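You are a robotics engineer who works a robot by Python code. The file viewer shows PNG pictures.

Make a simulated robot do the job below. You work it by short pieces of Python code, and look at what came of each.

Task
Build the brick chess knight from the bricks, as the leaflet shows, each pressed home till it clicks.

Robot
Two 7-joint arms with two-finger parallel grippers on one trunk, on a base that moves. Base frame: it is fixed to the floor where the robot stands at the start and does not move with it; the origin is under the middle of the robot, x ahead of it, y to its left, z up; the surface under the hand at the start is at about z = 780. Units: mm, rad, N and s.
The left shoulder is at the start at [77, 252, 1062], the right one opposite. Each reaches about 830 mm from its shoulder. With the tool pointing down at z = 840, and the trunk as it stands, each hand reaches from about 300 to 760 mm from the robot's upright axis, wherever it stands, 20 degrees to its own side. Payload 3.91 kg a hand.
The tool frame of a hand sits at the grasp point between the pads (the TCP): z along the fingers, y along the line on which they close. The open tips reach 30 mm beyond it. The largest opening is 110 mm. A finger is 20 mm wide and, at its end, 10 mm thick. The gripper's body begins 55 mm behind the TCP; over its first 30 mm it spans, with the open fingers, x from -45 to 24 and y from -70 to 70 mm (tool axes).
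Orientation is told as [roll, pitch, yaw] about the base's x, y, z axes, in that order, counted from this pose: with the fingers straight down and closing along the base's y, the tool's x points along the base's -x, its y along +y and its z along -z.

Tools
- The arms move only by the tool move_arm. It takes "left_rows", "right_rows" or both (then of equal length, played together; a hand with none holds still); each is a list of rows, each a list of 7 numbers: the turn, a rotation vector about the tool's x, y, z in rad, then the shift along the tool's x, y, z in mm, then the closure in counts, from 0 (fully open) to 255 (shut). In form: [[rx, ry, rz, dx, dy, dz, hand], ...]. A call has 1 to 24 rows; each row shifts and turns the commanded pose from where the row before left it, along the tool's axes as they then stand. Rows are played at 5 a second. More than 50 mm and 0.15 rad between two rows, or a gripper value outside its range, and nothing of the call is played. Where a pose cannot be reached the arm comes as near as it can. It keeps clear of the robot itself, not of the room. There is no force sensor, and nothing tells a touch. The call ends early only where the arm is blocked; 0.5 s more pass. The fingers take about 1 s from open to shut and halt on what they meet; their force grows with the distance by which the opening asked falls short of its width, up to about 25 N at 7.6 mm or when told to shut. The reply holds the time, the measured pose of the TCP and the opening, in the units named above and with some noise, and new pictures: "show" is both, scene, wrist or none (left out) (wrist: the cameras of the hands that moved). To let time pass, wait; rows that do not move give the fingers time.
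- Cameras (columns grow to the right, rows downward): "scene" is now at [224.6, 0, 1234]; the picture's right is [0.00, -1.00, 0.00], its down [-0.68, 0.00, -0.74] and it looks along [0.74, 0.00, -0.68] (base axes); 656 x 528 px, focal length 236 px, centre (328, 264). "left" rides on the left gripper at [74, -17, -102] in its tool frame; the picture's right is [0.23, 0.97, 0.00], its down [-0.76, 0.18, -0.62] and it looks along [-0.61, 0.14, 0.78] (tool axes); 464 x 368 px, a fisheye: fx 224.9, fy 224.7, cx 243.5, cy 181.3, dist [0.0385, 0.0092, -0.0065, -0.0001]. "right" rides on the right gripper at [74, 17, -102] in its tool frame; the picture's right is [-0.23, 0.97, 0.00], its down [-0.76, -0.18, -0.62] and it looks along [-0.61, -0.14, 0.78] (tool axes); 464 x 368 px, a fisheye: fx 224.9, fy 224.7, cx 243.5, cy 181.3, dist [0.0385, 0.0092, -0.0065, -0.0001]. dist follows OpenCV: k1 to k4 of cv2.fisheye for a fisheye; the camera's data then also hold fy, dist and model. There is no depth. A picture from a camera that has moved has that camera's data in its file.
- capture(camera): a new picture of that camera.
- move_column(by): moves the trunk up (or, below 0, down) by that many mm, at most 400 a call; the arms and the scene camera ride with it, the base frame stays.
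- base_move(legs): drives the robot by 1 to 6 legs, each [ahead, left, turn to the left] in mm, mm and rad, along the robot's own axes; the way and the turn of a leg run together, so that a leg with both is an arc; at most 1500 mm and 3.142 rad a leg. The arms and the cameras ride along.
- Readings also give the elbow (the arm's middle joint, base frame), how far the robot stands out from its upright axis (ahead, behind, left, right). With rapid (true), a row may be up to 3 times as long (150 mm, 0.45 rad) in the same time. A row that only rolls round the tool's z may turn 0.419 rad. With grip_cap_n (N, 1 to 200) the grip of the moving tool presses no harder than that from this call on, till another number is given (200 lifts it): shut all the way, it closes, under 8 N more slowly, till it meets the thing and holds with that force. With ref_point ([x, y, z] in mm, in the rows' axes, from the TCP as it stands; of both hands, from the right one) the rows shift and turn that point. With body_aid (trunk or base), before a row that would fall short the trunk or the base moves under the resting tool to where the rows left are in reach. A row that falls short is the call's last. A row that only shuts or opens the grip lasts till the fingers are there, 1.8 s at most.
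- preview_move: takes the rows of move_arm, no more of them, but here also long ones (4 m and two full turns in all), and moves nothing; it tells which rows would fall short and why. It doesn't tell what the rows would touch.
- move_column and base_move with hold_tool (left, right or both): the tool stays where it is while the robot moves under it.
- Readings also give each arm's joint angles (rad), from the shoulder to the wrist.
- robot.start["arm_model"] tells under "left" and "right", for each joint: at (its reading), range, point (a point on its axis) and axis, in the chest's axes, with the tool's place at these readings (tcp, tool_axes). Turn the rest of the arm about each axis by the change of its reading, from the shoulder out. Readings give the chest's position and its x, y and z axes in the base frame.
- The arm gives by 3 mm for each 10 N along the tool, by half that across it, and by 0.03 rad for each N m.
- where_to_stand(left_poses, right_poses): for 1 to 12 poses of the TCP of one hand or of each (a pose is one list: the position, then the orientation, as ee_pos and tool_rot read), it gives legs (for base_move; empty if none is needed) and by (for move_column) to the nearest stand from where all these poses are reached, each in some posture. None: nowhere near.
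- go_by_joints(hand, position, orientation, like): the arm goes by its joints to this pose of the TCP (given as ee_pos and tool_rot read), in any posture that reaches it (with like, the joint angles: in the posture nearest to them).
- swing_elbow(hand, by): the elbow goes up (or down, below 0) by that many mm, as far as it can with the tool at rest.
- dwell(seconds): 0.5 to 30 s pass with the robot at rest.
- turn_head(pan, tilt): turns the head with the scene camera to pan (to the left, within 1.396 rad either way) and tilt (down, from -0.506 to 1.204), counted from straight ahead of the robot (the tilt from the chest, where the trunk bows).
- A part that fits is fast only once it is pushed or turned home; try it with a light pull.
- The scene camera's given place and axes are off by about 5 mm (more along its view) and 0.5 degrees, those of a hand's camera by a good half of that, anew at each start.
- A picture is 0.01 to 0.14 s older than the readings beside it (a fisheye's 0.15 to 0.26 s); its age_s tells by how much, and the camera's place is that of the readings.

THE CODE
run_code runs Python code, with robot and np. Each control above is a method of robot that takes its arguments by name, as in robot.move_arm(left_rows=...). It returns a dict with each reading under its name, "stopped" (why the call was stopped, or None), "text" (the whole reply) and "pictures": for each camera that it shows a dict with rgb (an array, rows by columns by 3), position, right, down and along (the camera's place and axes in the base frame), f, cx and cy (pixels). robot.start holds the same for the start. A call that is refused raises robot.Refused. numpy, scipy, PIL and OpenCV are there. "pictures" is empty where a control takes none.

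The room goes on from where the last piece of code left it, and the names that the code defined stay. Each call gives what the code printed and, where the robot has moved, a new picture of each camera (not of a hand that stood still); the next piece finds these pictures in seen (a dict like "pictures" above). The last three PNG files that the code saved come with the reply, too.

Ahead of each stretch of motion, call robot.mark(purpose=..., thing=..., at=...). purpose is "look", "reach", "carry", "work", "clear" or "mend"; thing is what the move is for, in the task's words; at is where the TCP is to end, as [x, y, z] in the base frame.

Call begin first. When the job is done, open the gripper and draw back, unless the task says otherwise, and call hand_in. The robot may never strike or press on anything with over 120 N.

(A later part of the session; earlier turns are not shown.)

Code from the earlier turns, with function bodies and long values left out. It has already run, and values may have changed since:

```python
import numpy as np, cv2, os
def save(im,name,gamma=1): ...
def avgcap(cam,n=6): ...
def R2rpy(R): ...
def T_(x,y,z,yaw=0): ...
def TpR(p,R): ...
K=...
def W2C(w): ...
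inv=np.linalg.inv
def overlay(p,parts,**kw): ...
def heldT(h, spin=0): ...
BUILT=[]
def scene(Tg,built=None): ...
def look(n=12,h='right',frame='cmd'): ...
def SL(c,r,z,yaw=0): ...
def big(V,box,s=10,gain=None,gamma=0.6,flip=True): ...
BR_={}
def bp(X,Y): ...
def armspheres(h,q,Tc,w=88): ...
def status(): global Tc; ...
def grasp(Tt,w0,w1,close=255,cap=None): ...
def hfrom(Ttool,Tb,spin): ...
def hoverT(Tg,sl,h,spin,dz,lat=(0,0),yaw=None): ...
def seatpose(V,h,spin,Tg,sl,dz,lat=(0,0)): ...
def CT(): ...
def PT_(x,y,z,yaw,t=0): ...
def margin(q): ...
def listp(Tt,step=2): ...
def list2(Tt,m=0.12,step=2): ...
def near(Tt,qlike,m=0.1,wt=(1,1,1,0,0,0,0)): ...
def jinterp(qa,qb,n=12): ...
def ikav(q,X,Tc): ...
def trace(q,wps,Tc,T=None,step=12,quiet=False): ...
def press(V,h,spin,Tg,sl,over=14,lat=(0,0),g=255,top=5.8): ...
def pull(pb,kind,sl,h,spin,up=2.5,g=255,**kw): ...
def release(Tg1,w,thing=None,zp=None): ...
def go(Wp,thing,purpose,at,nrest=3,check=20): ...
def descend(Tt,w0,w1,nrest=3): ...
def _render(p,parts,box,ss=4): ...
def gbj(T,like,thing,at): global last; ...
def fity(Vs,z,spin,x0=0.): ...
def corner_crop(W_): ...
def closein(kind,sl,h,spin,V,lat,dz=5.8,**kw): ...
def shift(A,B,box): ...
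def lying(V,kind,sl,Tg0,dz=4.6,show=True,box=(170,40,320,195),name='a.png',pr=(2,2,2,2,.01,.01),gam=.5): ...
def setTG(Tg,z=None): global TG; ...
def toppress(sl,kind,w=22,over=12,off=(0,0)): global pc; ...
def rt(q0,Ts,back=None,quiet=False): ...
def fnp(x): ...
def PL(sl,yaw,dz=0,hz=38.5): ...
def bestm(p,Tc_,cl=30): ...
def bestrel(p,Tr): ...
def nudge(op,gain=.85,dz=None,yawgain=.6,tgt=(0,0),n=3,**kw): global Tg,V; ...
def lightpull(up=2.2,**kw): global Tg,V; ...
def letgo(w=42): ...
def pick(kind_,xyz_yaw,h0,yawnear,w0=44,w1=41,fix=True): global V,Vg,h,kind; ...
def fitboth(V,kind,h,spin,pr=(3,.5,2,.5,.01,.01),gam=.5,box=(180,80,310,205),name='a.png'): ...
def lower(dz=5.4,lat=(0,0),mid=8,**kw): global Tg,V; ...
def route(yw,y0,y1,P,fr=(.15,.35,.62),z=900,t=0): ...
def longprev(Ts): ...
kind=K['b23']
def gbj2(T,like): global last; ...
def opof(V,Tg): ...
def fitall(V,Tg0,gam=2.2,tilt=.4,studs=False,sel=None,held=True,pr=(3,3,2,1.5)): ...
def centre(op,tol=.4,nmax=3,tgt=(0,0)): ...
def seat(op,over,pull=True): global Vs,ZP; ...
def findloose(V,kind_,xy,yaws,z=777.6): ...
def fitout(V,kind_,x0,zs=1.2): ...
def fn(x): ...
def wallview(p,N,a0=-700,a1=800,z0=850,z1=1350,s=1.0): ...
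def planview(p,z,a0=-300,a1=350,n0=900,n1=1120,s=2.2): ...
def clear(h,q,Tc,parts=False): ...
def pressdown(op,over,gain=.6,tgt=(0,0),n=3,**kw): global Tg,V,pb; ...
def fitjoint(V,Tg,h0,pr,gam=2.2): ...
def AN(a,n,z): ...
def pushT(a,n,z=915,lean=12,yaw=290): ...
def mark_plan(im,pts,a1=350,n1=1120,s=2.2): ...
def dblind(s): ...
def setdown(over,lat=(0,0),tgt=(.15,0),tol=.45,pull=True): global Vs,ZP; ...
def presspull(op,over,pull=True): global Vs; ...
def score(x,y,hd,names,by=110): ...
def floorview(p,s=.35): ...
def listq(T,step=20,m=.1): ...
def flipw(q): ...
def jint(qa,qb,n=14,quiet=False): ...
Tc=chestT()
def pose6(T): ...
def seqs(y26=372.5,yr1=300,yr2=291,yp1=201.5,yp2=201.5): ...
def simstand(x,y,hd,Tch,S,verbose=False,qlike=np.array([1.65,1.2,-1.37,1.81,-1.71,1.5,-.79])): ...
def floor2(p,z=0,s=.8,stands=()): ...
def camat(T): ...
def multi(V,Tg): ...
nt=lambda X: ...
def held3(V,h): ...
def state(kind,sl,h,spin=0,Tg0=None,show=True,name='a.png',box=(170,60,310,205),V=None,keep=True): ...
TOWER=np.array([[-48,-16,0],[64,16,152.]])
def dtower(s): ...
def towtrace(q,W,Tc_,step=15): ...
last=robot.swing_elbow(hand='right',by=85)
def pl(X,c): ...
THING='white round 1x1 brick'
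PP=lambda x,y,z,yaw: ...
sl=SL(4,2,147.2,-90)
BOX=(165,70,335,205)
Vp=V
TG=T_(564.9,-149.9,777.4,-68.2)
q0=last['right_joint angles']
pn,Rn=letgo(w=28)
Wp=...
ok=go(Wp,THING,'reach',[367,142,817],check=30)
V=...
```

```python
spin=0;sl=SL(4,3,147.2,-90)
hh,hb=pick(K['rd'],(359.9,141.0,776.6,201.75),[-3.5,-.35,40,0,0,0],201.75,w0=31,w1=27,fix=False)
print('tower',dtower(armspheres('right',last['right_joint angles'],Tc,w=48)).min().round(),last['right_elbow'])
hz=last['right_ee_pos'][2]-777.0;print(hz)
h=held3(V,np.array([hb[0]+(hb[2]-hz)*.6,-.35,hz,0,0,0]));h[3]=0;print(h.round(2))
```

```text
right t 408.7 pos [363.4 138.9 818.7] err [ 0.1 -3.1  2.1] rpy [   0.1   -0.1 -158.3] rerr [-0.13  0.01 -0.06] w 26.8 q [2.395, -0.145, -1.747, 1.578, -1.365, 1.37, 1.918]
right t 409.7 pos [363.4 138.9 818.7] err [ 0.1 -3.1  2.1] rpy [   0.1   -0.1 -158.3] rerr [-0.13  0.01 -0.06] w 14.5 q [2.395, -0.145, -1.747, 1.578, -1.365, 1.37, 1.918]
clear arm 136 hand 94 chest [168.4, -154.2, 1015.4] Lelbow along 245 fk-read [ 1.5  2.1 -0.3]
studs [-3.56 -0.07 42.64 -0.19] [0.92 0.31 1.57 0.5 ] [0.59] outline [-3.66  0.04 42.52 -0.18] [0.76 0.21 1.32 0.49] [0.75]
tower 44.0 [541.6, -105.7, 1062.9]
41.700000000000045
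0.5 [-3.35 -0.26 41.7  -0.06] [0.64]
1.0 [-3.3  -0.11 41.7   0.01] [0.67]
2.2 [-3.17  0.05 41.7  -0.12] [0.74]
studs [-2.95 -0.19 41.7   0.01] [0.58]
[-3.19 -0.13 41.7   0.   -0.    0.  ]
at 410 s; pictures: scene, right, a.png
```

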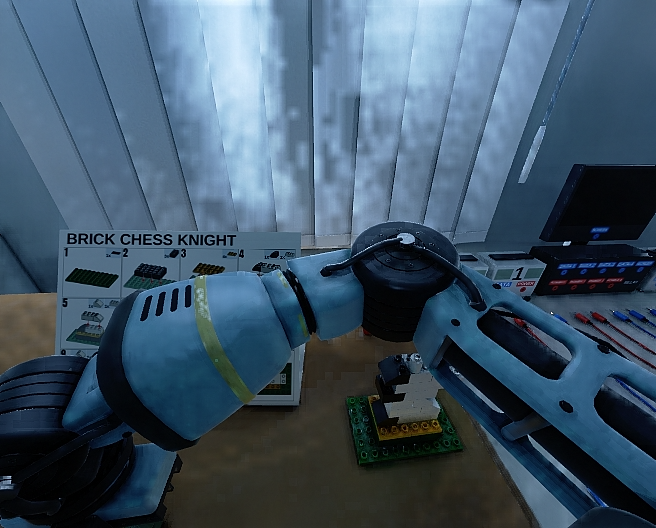

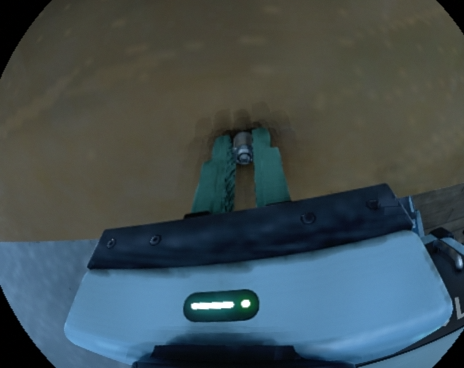

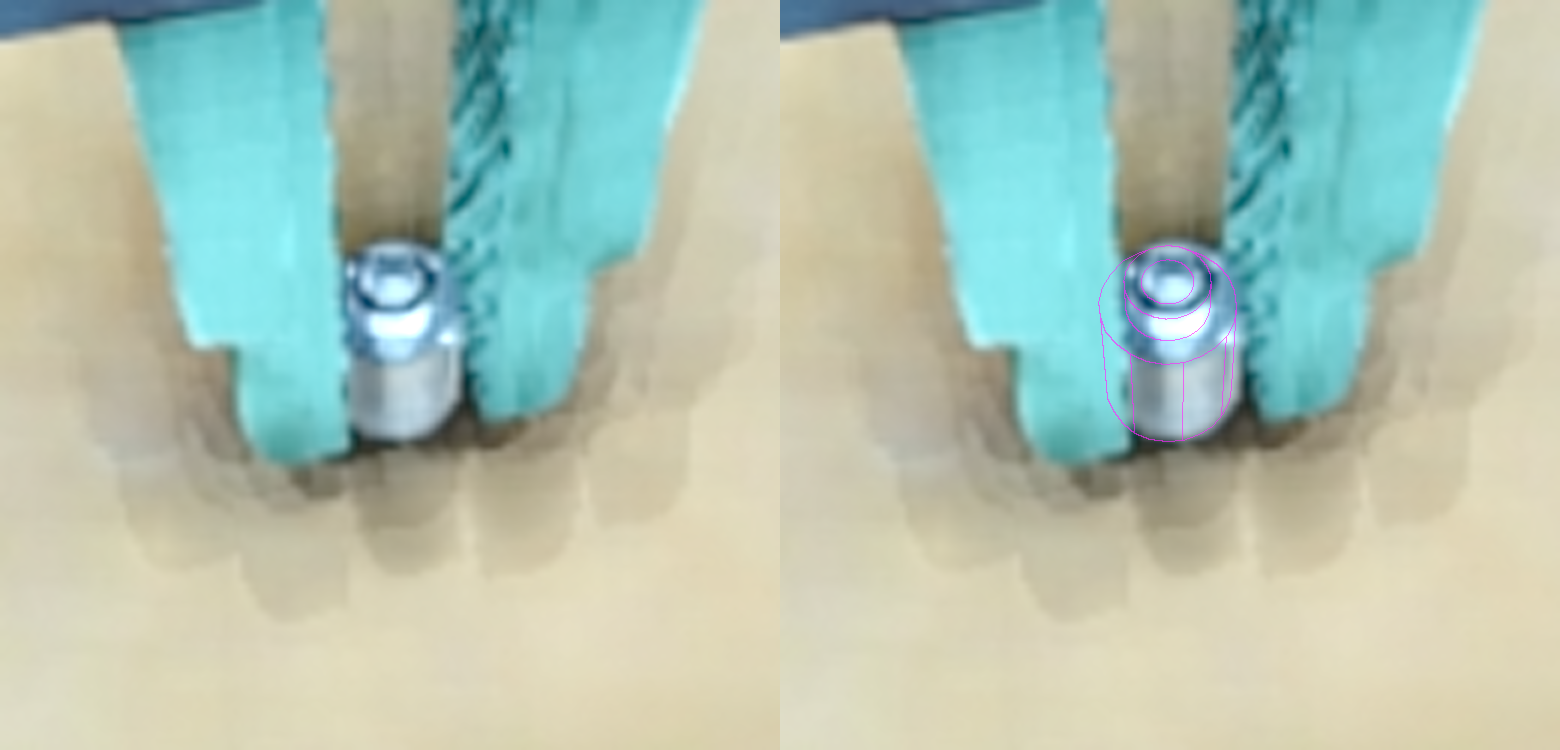

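```python
h=np.array([-3.2,-.2,41.7,0,0,0])
Th=TG@T_(0,4,12)@sl@inv(heldT(h,spin));p=Th[:3,3];print(p,np.degrees(R2rpy(Th[:3,:3])))
Wp=[(PT_(368,135,858,201.75),255,38),(PT_(455,-5,975,201.75),255,44),(PP(-55,16,1002,201.75),255,44),(TpR(p+TG[:3,:3]@[-4,2,21],Th[:3,:3]),255,30),(TpR(p+[0,0,9],Th[:3,:3]),255,16),(Th,255,10)]
towtrace(last['right_joint angles'],[w[0] for w in Wp],Tc)
ok=go(Wp,THING,'carry',p-[0,0,12],check=30)
V=look(20)
hm=held3(V,h)
V,h_,Tg,op=state(kind,sl,h,spin,keep=True,box=BOX,V=V)
```

```text
[ 576.11631545 -137.01301945  978.3       ] [   0.     0.  -158.2]
  to [368. 135. 858.] tower arm 52 hand 213 leaf 103 j2 0.27 err 0.000 [ 2.45 -0.11 -1.69  1.6  -1.31  1.42  1.91] E [ 547. -114. 1086.]
  to [455.  -5. 975.] tower arm 65 hand 95 leaf 113 j2 0.33 err 0.000 [ 2.63  0.39 -1.52  1.98 -1.11  1.6   1.84] E [ 619. -266. 1142.]
  to [ 559.  -93. 1002.] tower arm 109 hand 76 leaf 113 j6 0.24 err 0.000 [ 2.64  0.75 -1.5   2.01 -1.11  1.76  1.55] E [ 638. -383. 1120.]
  to [ 576. -133.  999.] tower arm 148 hand 84 leaf 130 j6 0.21 err 0.000 [ 2.64  0.88 -1.5   2.07 -1.11  1.8   1.48] E [ 636. -424. 1108.]
  to [ 576. -137.  987.] tower arm 140 hand 72 leaf 142 j6 0.22 err 0.000 [ 2.62  0.9  -1.51  2.1  -1.13  1.78  1.48] E [ 636. -430. 1102.]
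  to [ 576. -137.  978.] tower arm 133 hand 63 leaf 139 j6 0.24 err 0.000 [ 2.61  0.91 -1.51  2.11 -1.14  1.76  1.49] E [ 637. -431. 1098.]
sim worst clear 100 margin 0.21 err 0.000 dq 0.04 q6min 1.39 [ 2.61  0.91 -1.51  2.11 -1.14  1.76  1.49]
right t 413.4 pos [ 576.5 -136.7  978.4] err [0.4 0.3 0.1] rpy [   0.1   -0.1 -158.3] rerr [-0.13  0.01 -0.11] w 14.5 q [2.625, 0.906, -1.529, 2.105, -1.141, 1.759, 1.478]
clear arm 197 hand 138 chest [167.6, -153.4, 1015.1] Lelbow along 242 fk-read [0.4 1.4 1.3]
0.5 [-3.73 -0.33 41.7  -0.13] [0.59]
1.0 [-3.69 -0.3  41.7  -0.01] [0.63]
2.2 [-3.7  -0.17 41.7  -0.13] [0.63]
studs [-3.3  -0.32 41.7   0.02] [0.49]
  variants [[0.29, 5.06, 11.17, -0.63], [-0.11, 5.39, 11.73, -0.51], [-0.38, 5.59, 12.61, -0.29]] flat [-0.15  5.23 11.12 -0.45] top only [-0.09  5.29 11.21 -0.5 ] [0.96] tilt [-0.12  0.18]
  OFFSET [-0.07  5.35 11.84 -0.48] Tg [ 563.78 -150.54  777.56  -67.72] read-cmd [0.4 0.3 0.1] read z 978.4
at 413 s; pictures: scene, right, a.png
```

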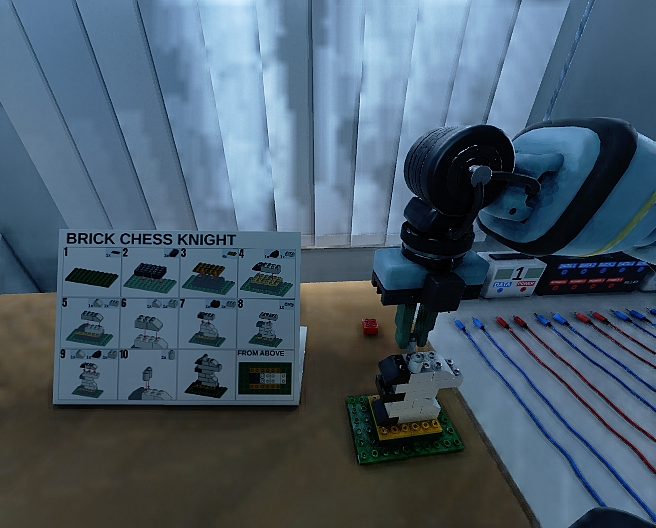

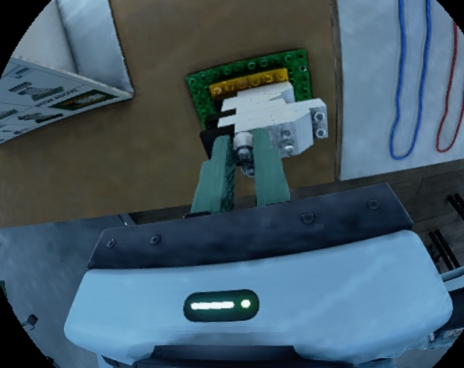

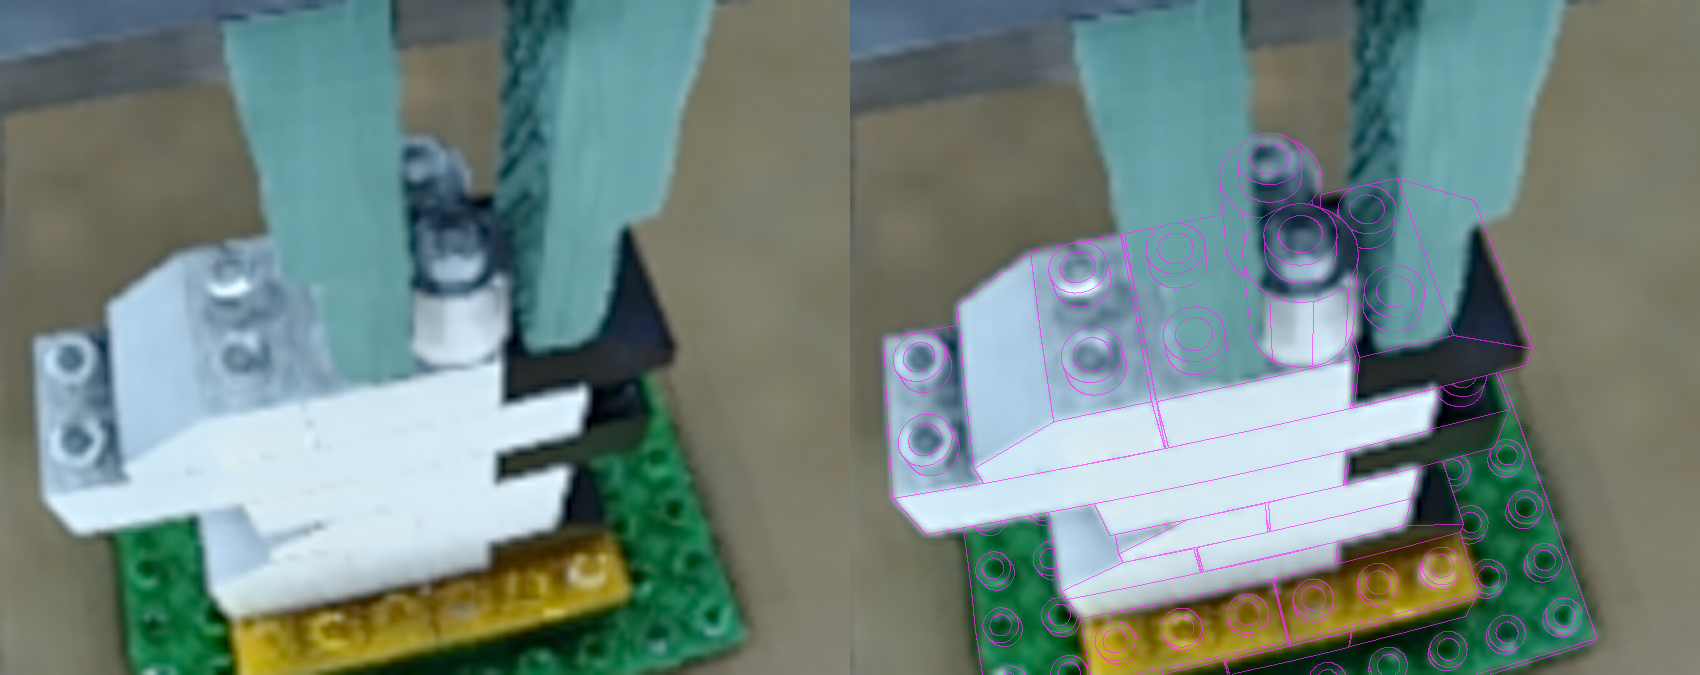

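```python
h=np.array([-3.35,-.27,41.7,0,0,0])
TG=Tg.copy();TG[2,3]=777.8
op=lower(5.6,(0,.6))
```

```text
right t 414.5 pos [ 571.7 -138.9  972.8] err [-0.2 -0.   0.5] rpy [   0.2    0.1 -157.8] rerr [-0.14 -0.12 -0.13] w 14.5 q [2.616, 0.915, -1.529, 2.133, -1.145, 1.749, 1.487]
  variants [[0.47, -0.87, 4.66, -0.07], [0.2, -0.31, 6.18, 0.06], [-0.18, 0.29, 7.16, 0.26]] flat [ 0.14 -0.69  5.07  0.14] top only [ 0.14 -0.3   5.9   0.1 ] [0.95] tilt [-0.09  0.05]
  OFFSET [ 0.17 -0.29  6.    0.08] Tg [ 564.53 -150.04  777.4   -67.8 ] read-cmd [-0.2 -0.   0.5] read z 972.8
at 415 s; pictures: scene, right, a.png
```

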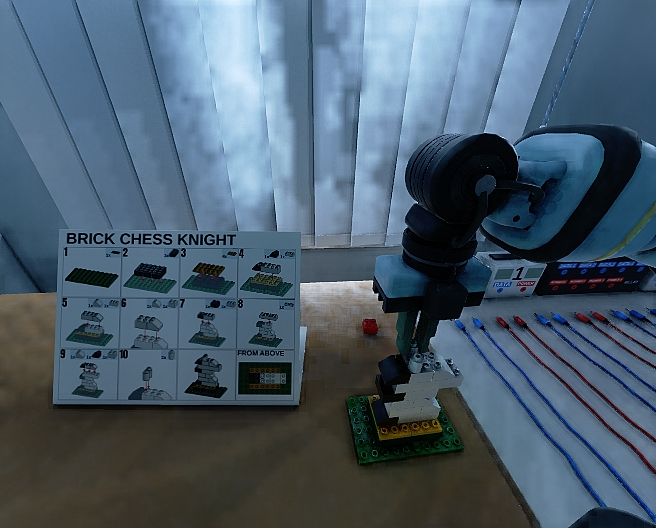

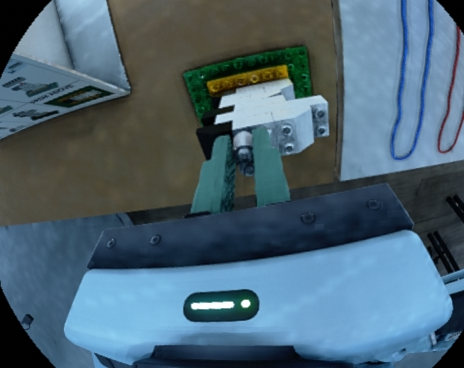

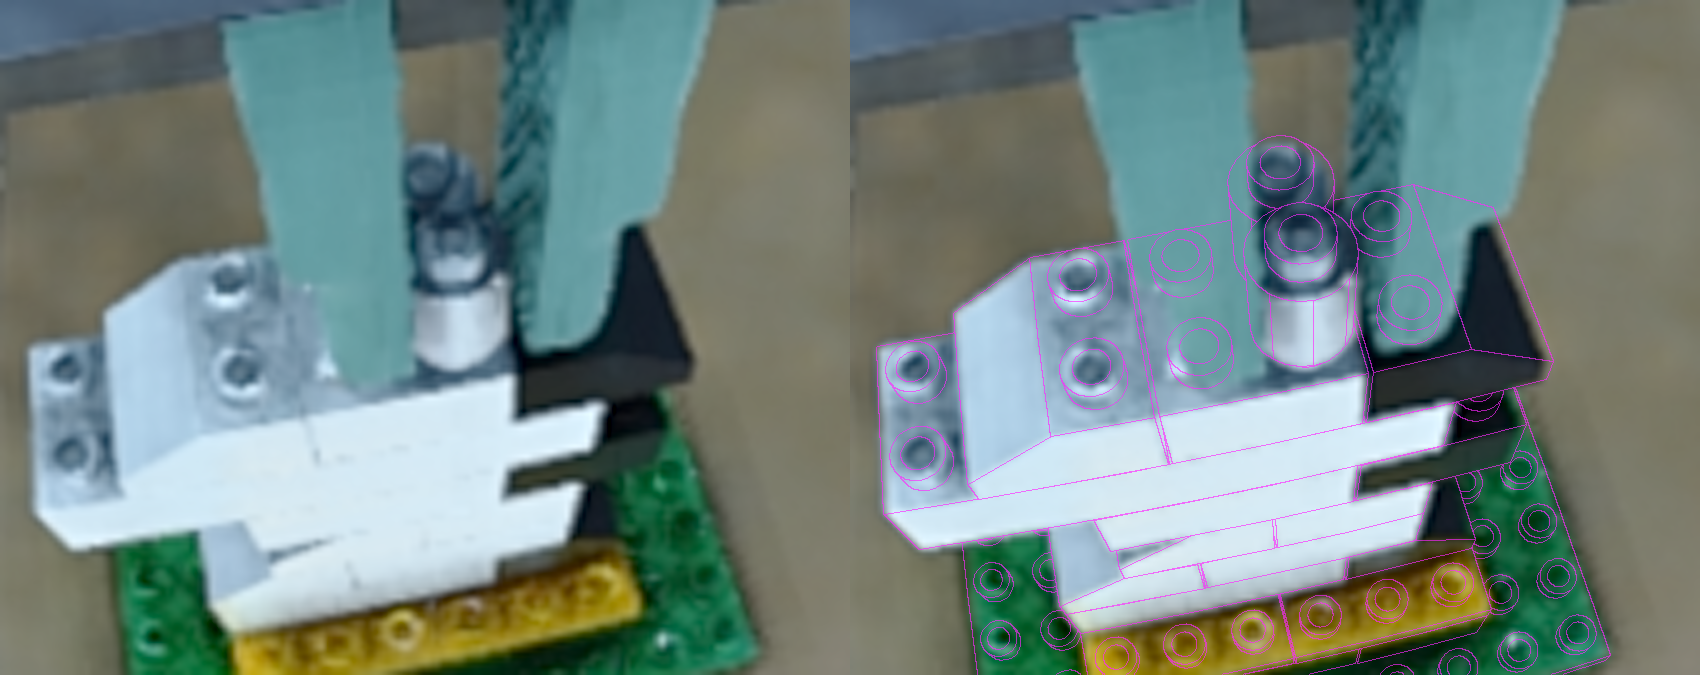

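```python
op=nudge(op,gain=.8,dz=2.6,tgt=(-.1,.05),yawgain=0)
```

```text
right t 415.4 pos [ 572.1 -137.9  969.6] err [0.  0.7 0.7] rpy [   0.2    0.1 -157.8] rerr [-0.14 -0.12 -0.13] w 14.5 q [2.611, 0.916, -1.531, 2.138, -1.15, 1.745, 1.487]
  variants [[0.15, -1.36, 0.76, -0.01], [0.22, -0.18, 3.08, 0.05], [-0.03, 0.31, 3.97, 0.27]] flat [ 0.07 -0.82  1.56  0.06] top only [ 0.12 -0.27  2.78  0.01] [0.96] tilt [-0.08  0.11]
  OFFSET [ 0.11 -0.41  2.6   0.1 ] Tg [ 564.83 -149.74  777.4   -67.82] read-cmd [0.  0.7 0.7] read z 969.6
at 415 s; pictures: scene, right, a.png
```

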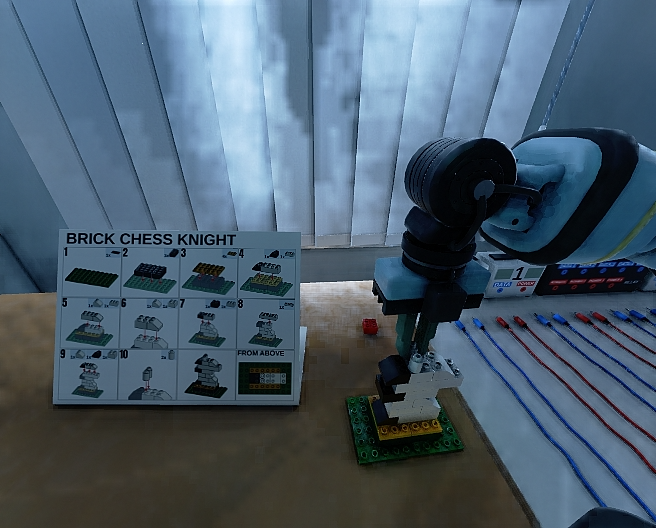

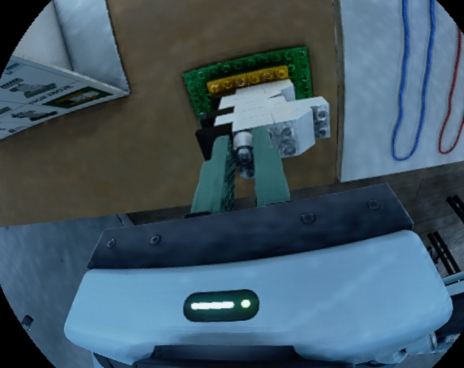

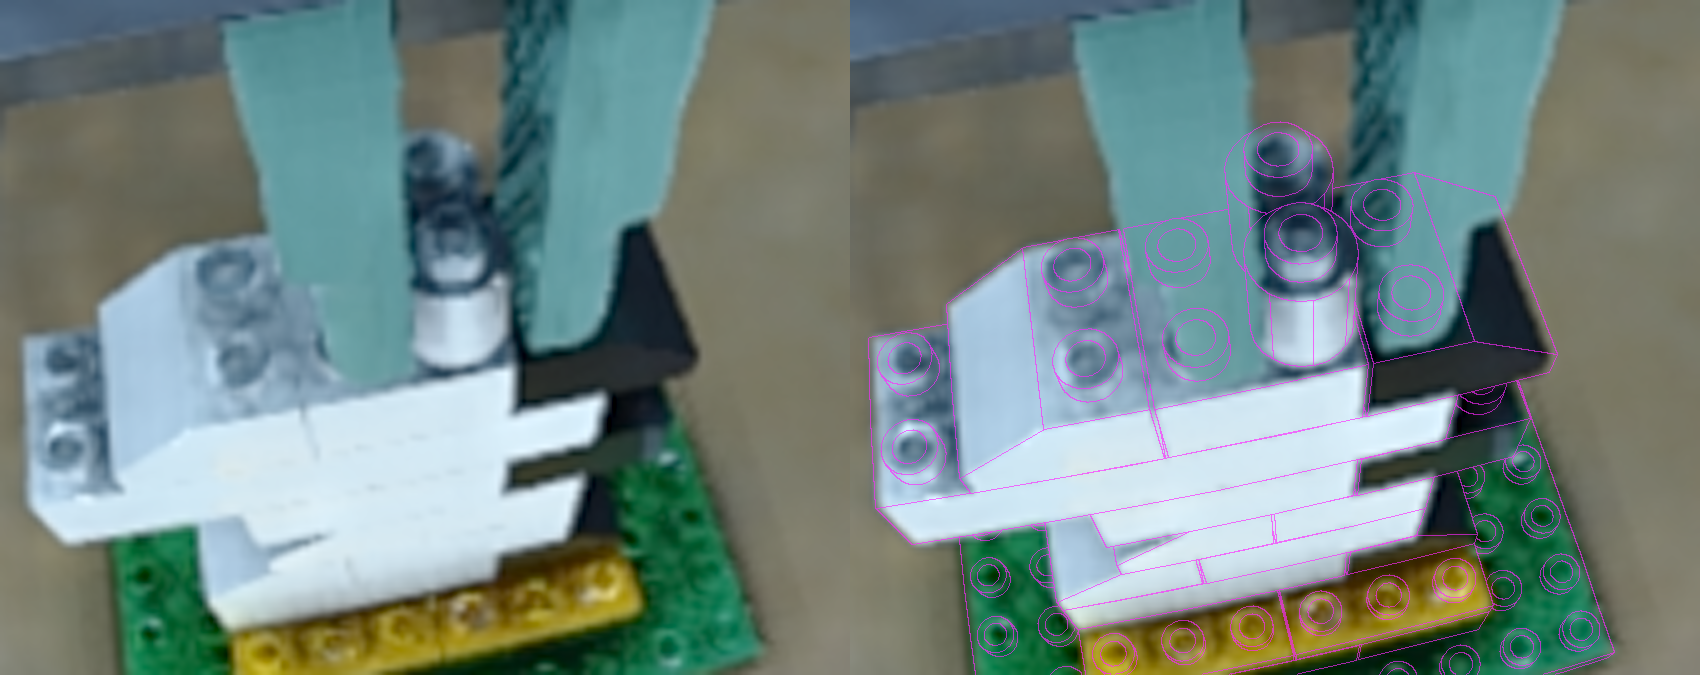

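```python
Vs=V
o2=np.array([.1,-.2,2.9,0]);ZP=777.3
op=pressdown(o2,5.5,gain=.3)
```

```text
right t 416.7 pos [ 572.  -139.9  965. ] err [-0.1 -1.4  4.5] rpy [   0.2    0.3 -157.8] rerr [-0.05 -0.33 -0.13] w 14.5 q [2.601, 0.92, -1.532, 2.147, -1.164, 1.737, 1.491]
  variants [[0.39, -1.09, -2.64, -0.03], [0.28, -0.39, -1.34, 0.06], [-0.01, 0.04, -0.48, 0.34]] flat [ 0.14 -0.29 -1.42  0.  ] top only [ 0.09 -0.23 -1.34  0.08] [0.97] tilt [-0.07  0.29]
  OFFSET [ 0.22 -0.48 -1.49  0.12] Tg [ 564.89 -149.57  773.09  -67.84] read-cmd [-0.1 -1.4  4.5] read z 965.0
studs [-4.74 -0.12 43.54 -0.34] [0.83 0.23 1.31 0.5 ] [0.52] outline [-4.74  0.   43.72 -0.32] [0.58 0.21 1.07 0.49] [0.63]
w 14.5
at 417 s; pictures: scene, right, a.png
```

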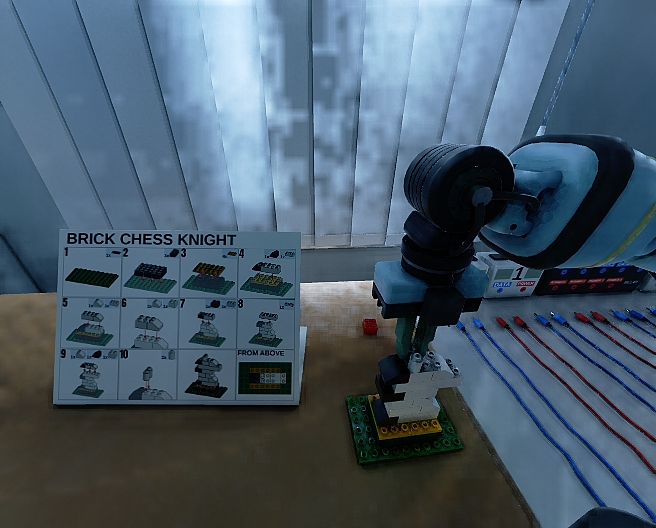

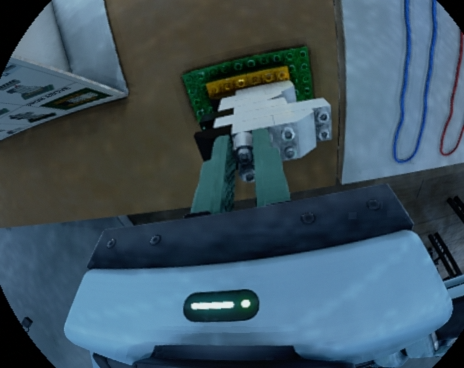

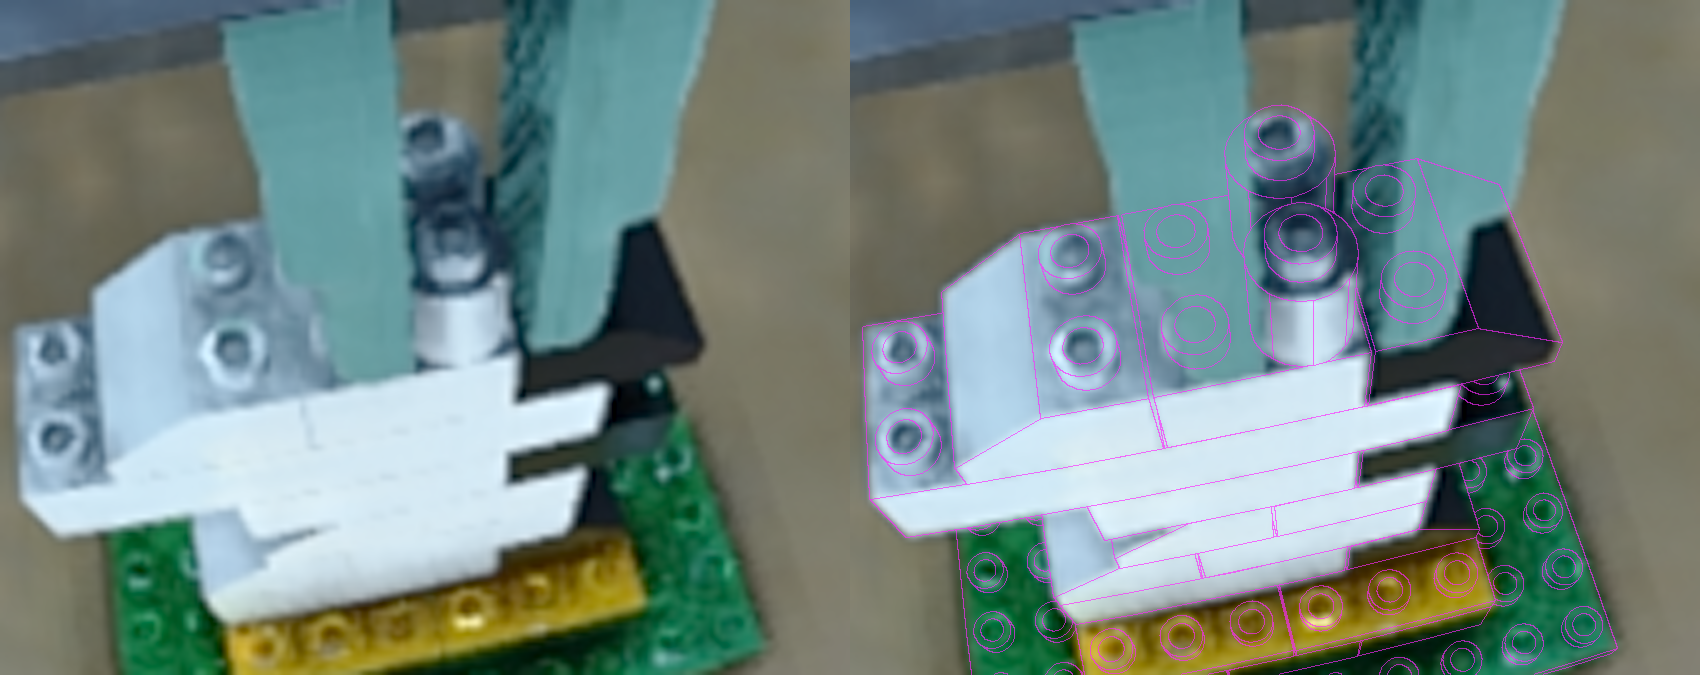

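```python
Vp=V
op=lightpull(up=1.4,name='b.png')
save(np.hstack([big(Vx,(175,45,335,190),s=5) for Vx in (Vp,V)]),'a.png')
```

```text
variants [[0.51, -0.97, -2.56, -0.18], [0.5, -0.49, -1.21, 0.05], [0.3, -0.22, -0.4, 0.26]] flat [ 0.93 -1.42 -3.03 -0.25] top only [ 0.66 -0.53 -1.39 -0.25] [0.96] tilt [ 0.4  -0.14]
  OFFSET [ 0.44 -0.56 -1.39  0.04] Tg [ 564.9  -149.34  779.9   -67.76] read-cmd [ 0.4  1.7 -1.4] read z 966.0
build lifted by 2.6
at 418 s; pictures: scene, b.png, a.png
```

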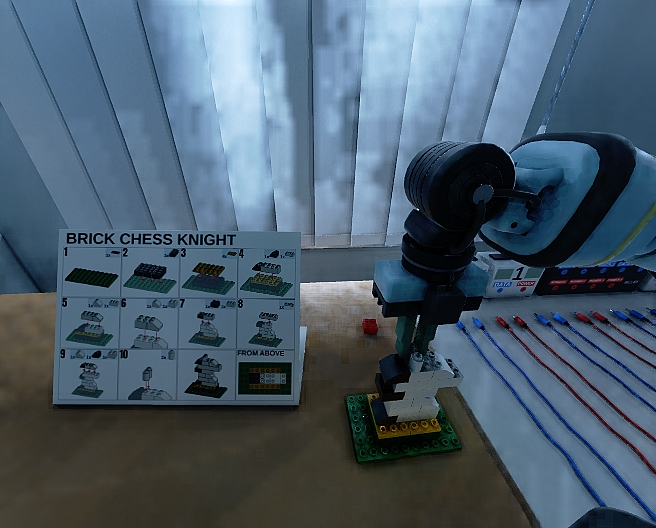

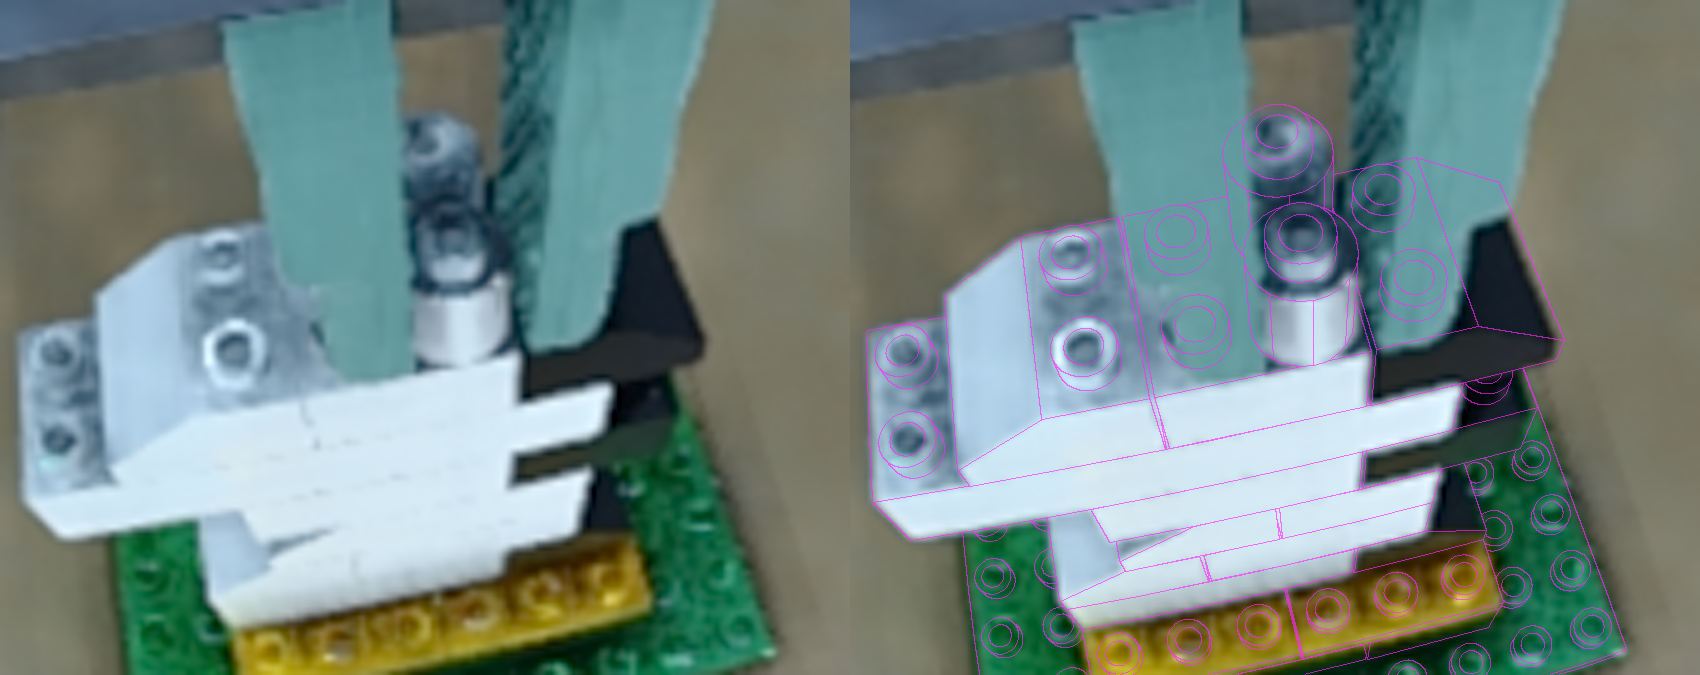

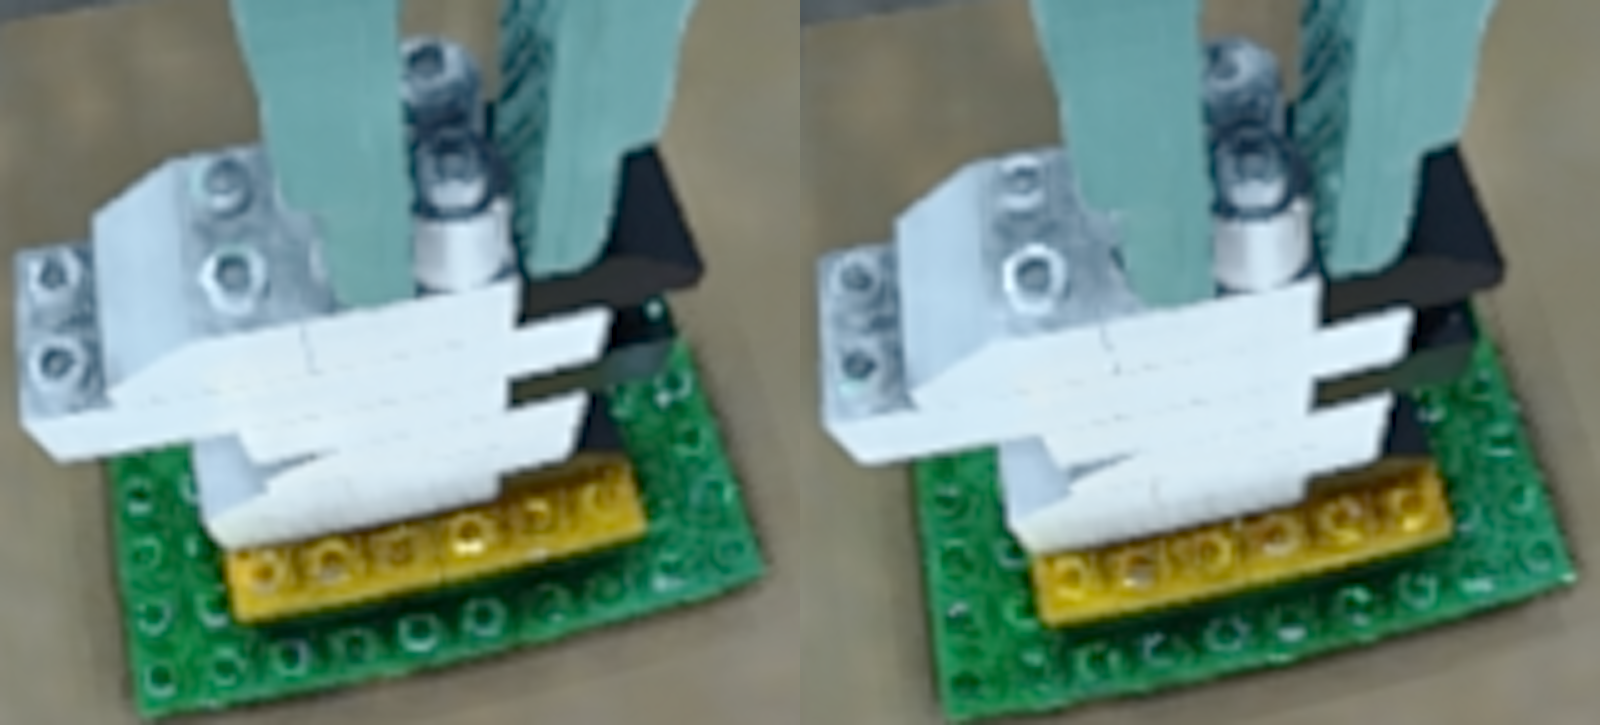

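```python
BUILT.append(('r1',kind,sl.copy()));TG=T_(564.8,-149.6,777.4,-67.8)
pn,Rn=letgo(w=28)
pe=PP(10,95,1015,202)
Wp=[(TpR(pn+[0,0,14],Rn),W2C(30),18),(TpR(pn+[2,1,34],Rn),W2C(40),28),(pe,W2C(90),36)]
towtrace(last['right_joint angles'],[w[0] for w in Wp],Tc)
ok=go(Wp,THING,'clear',pe[:3,3],check=30)
V=look(20)
Tf,x,sd,q=fitall(V,TG,gam=1.0,tilt=.4,held=False,pr=(4,4,2,1.5));print(x.round(2),q)
save(overlay(V,scene(Tf),s=6,box=(170,100,330,230)),'a.png')
s=avgcap('scene',24);save(big(s,(335,335,480,475),s=8,flip=False),'c.png')
```

```text
to [ 572. -139.  980.] tower arm 130 hand 58 leaf 140 j6 0.25 err 0.000 [ 2.62  0.91 -1.52  2.12 -1.13  1.76  1.48] E [ 635. -432. 1099.]
  to [ 574. -138. 1000.] tower arm 142 hand 74 leaf 145 j6 0.21 err 0.000 [ 2.65  0.9  -1.5   2.08 -1.1   1.8   1.47] E [ 633. -429. 1108.]
  to [ 657. -123. 1015.] tower arm 152 hand 87 leaf 115 j6 0.18 err 0.000 [ 2.69  0.86 -1.61  1.78 -1.18  1.82  1.2 ] E [ 633. -418. 1117.]
sim worst clear 115 margin 0.18 err 0.000 dq 0.05 q6min 1.75 [ 2.69  0.86 -1.61  1.78 -1.18  1.82  1.2 ]
right t 420.4 pos [ 656.5 -123.3 1013.9] err [-0.  -0.3 -1.1] rpy [  -0.1   -0.1 -157.7] rerr [0.03 0.07 0.26] w 90.2 q [2.615, 0.855, -1.517, 1.784, -1.208, 1.869, 1.216]
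clear arm 181 hand 114 chest [167.5, -153.4, 1015.4] Lelbow along 241 fk-read [-0.1  1.2  0.7]
[ 566.04 -150.16  779.5   -68.24   -0.18   -0.24] [0.94]
at 420 s; pictures: scene, right, a.png, c.png
```

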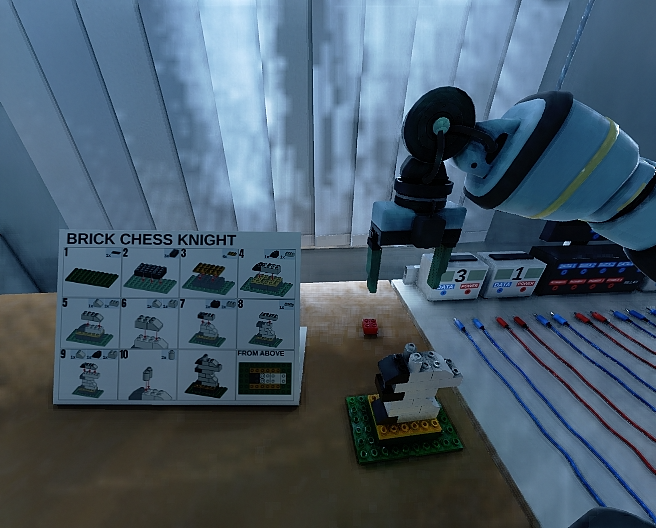

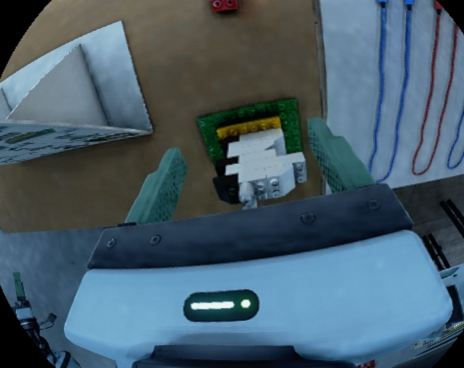

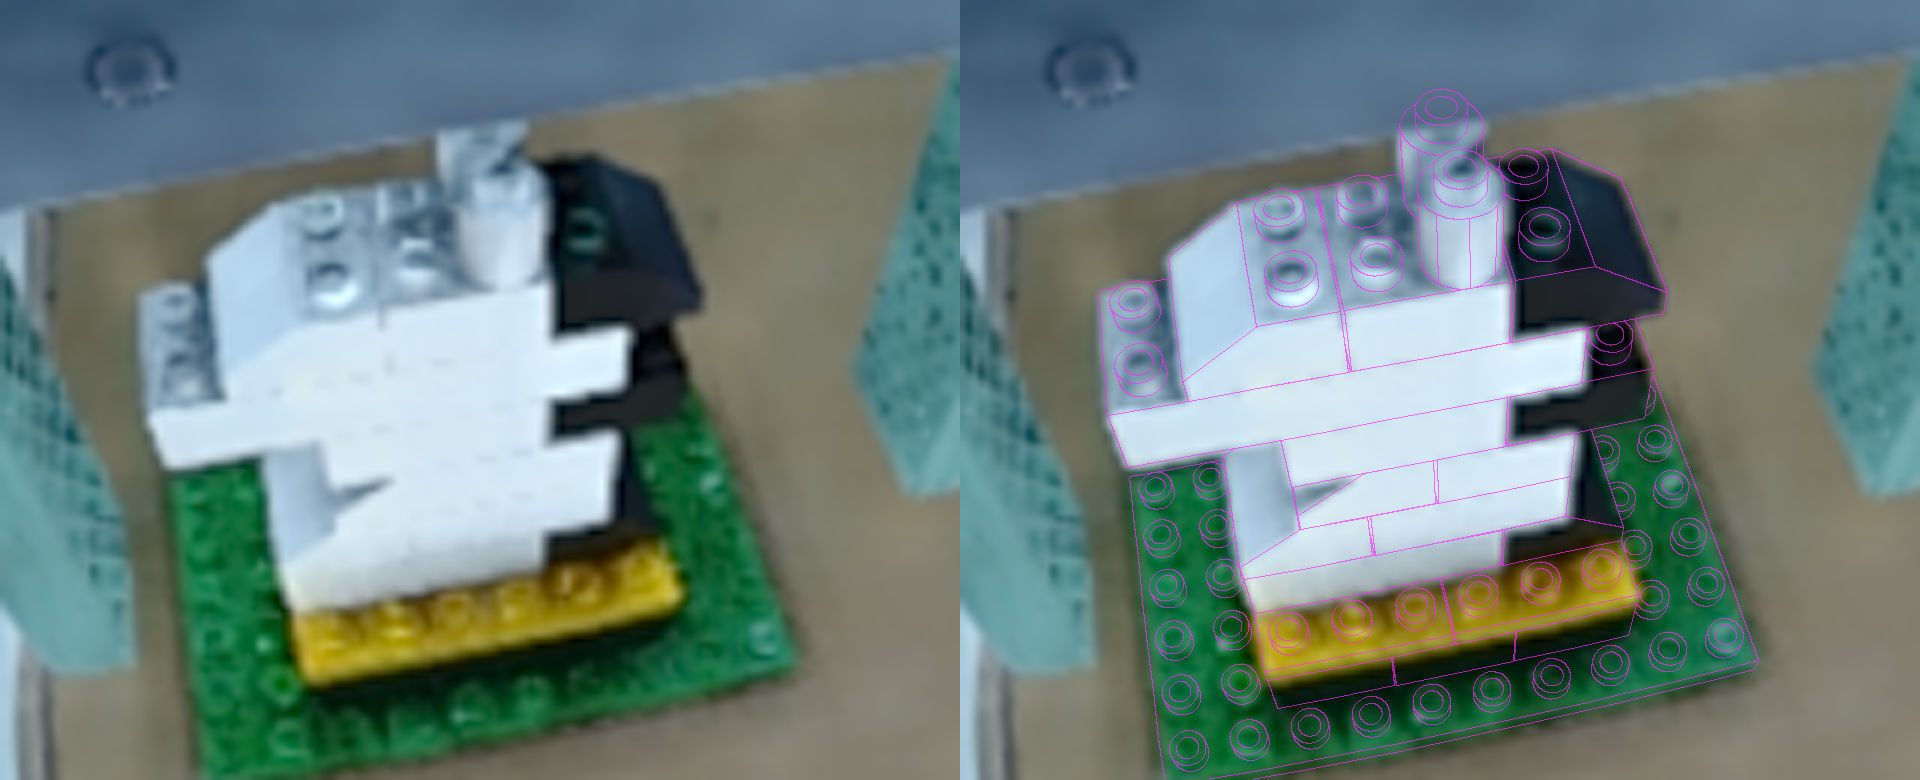

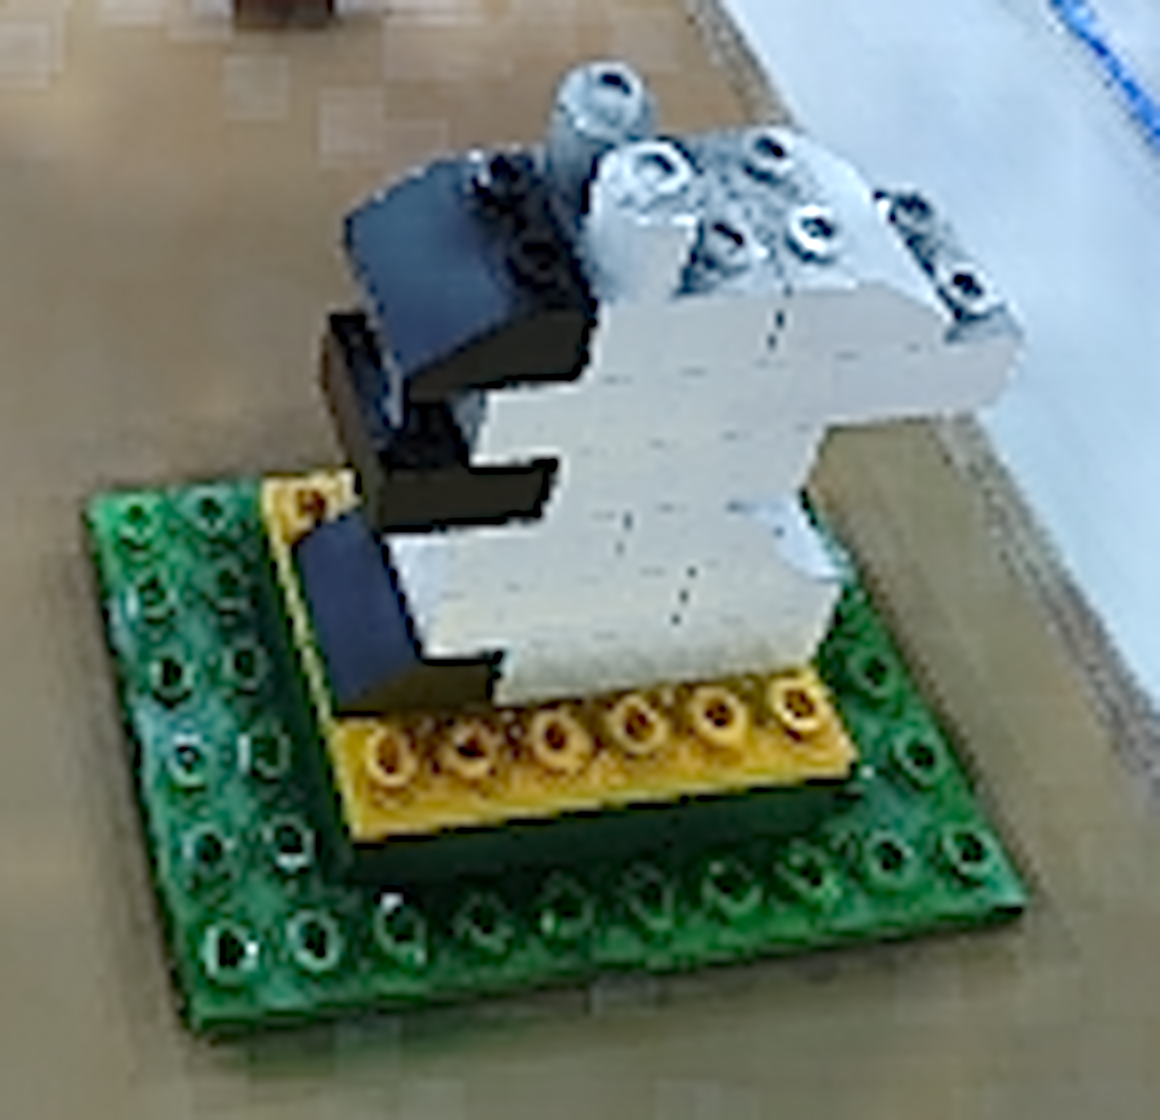

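```python
s=avgcap('scene',30)
a=big(s,(55,240,300,405),s=6,flip=False,gamma=.9);save(a,'a.png')
save(cv2.resize(255*(np.clip(s['rgb'],0,255)/255).astype(np.float32)**.75,None,fx=2,fy=2,interpolation=cv2.INTER_CUBIC),'b.png')
print([(n,((T[:2,3]/16)+[4.5,2.5]).round(1).tolist(),round(T[2,3],1)) for n,k,T in BUILT])
```

```text
[('k1', [6.5, 2.5], np.float64(6.4)), ('k2', [4.5, 2.5], np.float64(6.4)), ('k3', [2.5, 2.5], np.float64(6.4)), ('y1', [6.0, 1.5], np.float64(25.6)), ('y2', [6.0, 3.5], np.float64(25.6)), ('y3', [3.0, 1.5], np.float64(25.6)), ('y4', [3.0, 3.5], np.float64(25.6)), ('ks2', [2.5, 2.5], np.float64(32.0)), ('w24', [5.5, 2.5], np.float64(32.0)), ('w23b', [4.0, 2.5], np.float64(51.2)), ('ws3', [6.5, 2.5], np.float64(51.2)), ('w22b', [3.5, 2.5], np.float64(70.4)), ('ws2', [5.5, 2.5], np.float64(70.4)), ('k22', [2.5, 2.5], np.float64(89.6)), ('w23a', [5.0, 2.5], np.float64(89.6)), ('w26', [5.5, 2.5], np.float64(108.8)), ('ks1', [2.5, 2.5], np.float64(128.0)), ('w22a', [4.5, 2.5], np.float64(128.0)), ('ws1', [6.5, 2.5], np.float64(128.0)), ('r2', [4.0, 2.0], np.float64(147.2)), ('r1', [4.0, 3.0], np.float64(147.2))]
at 420 s; pictures: a.png, b.png
```

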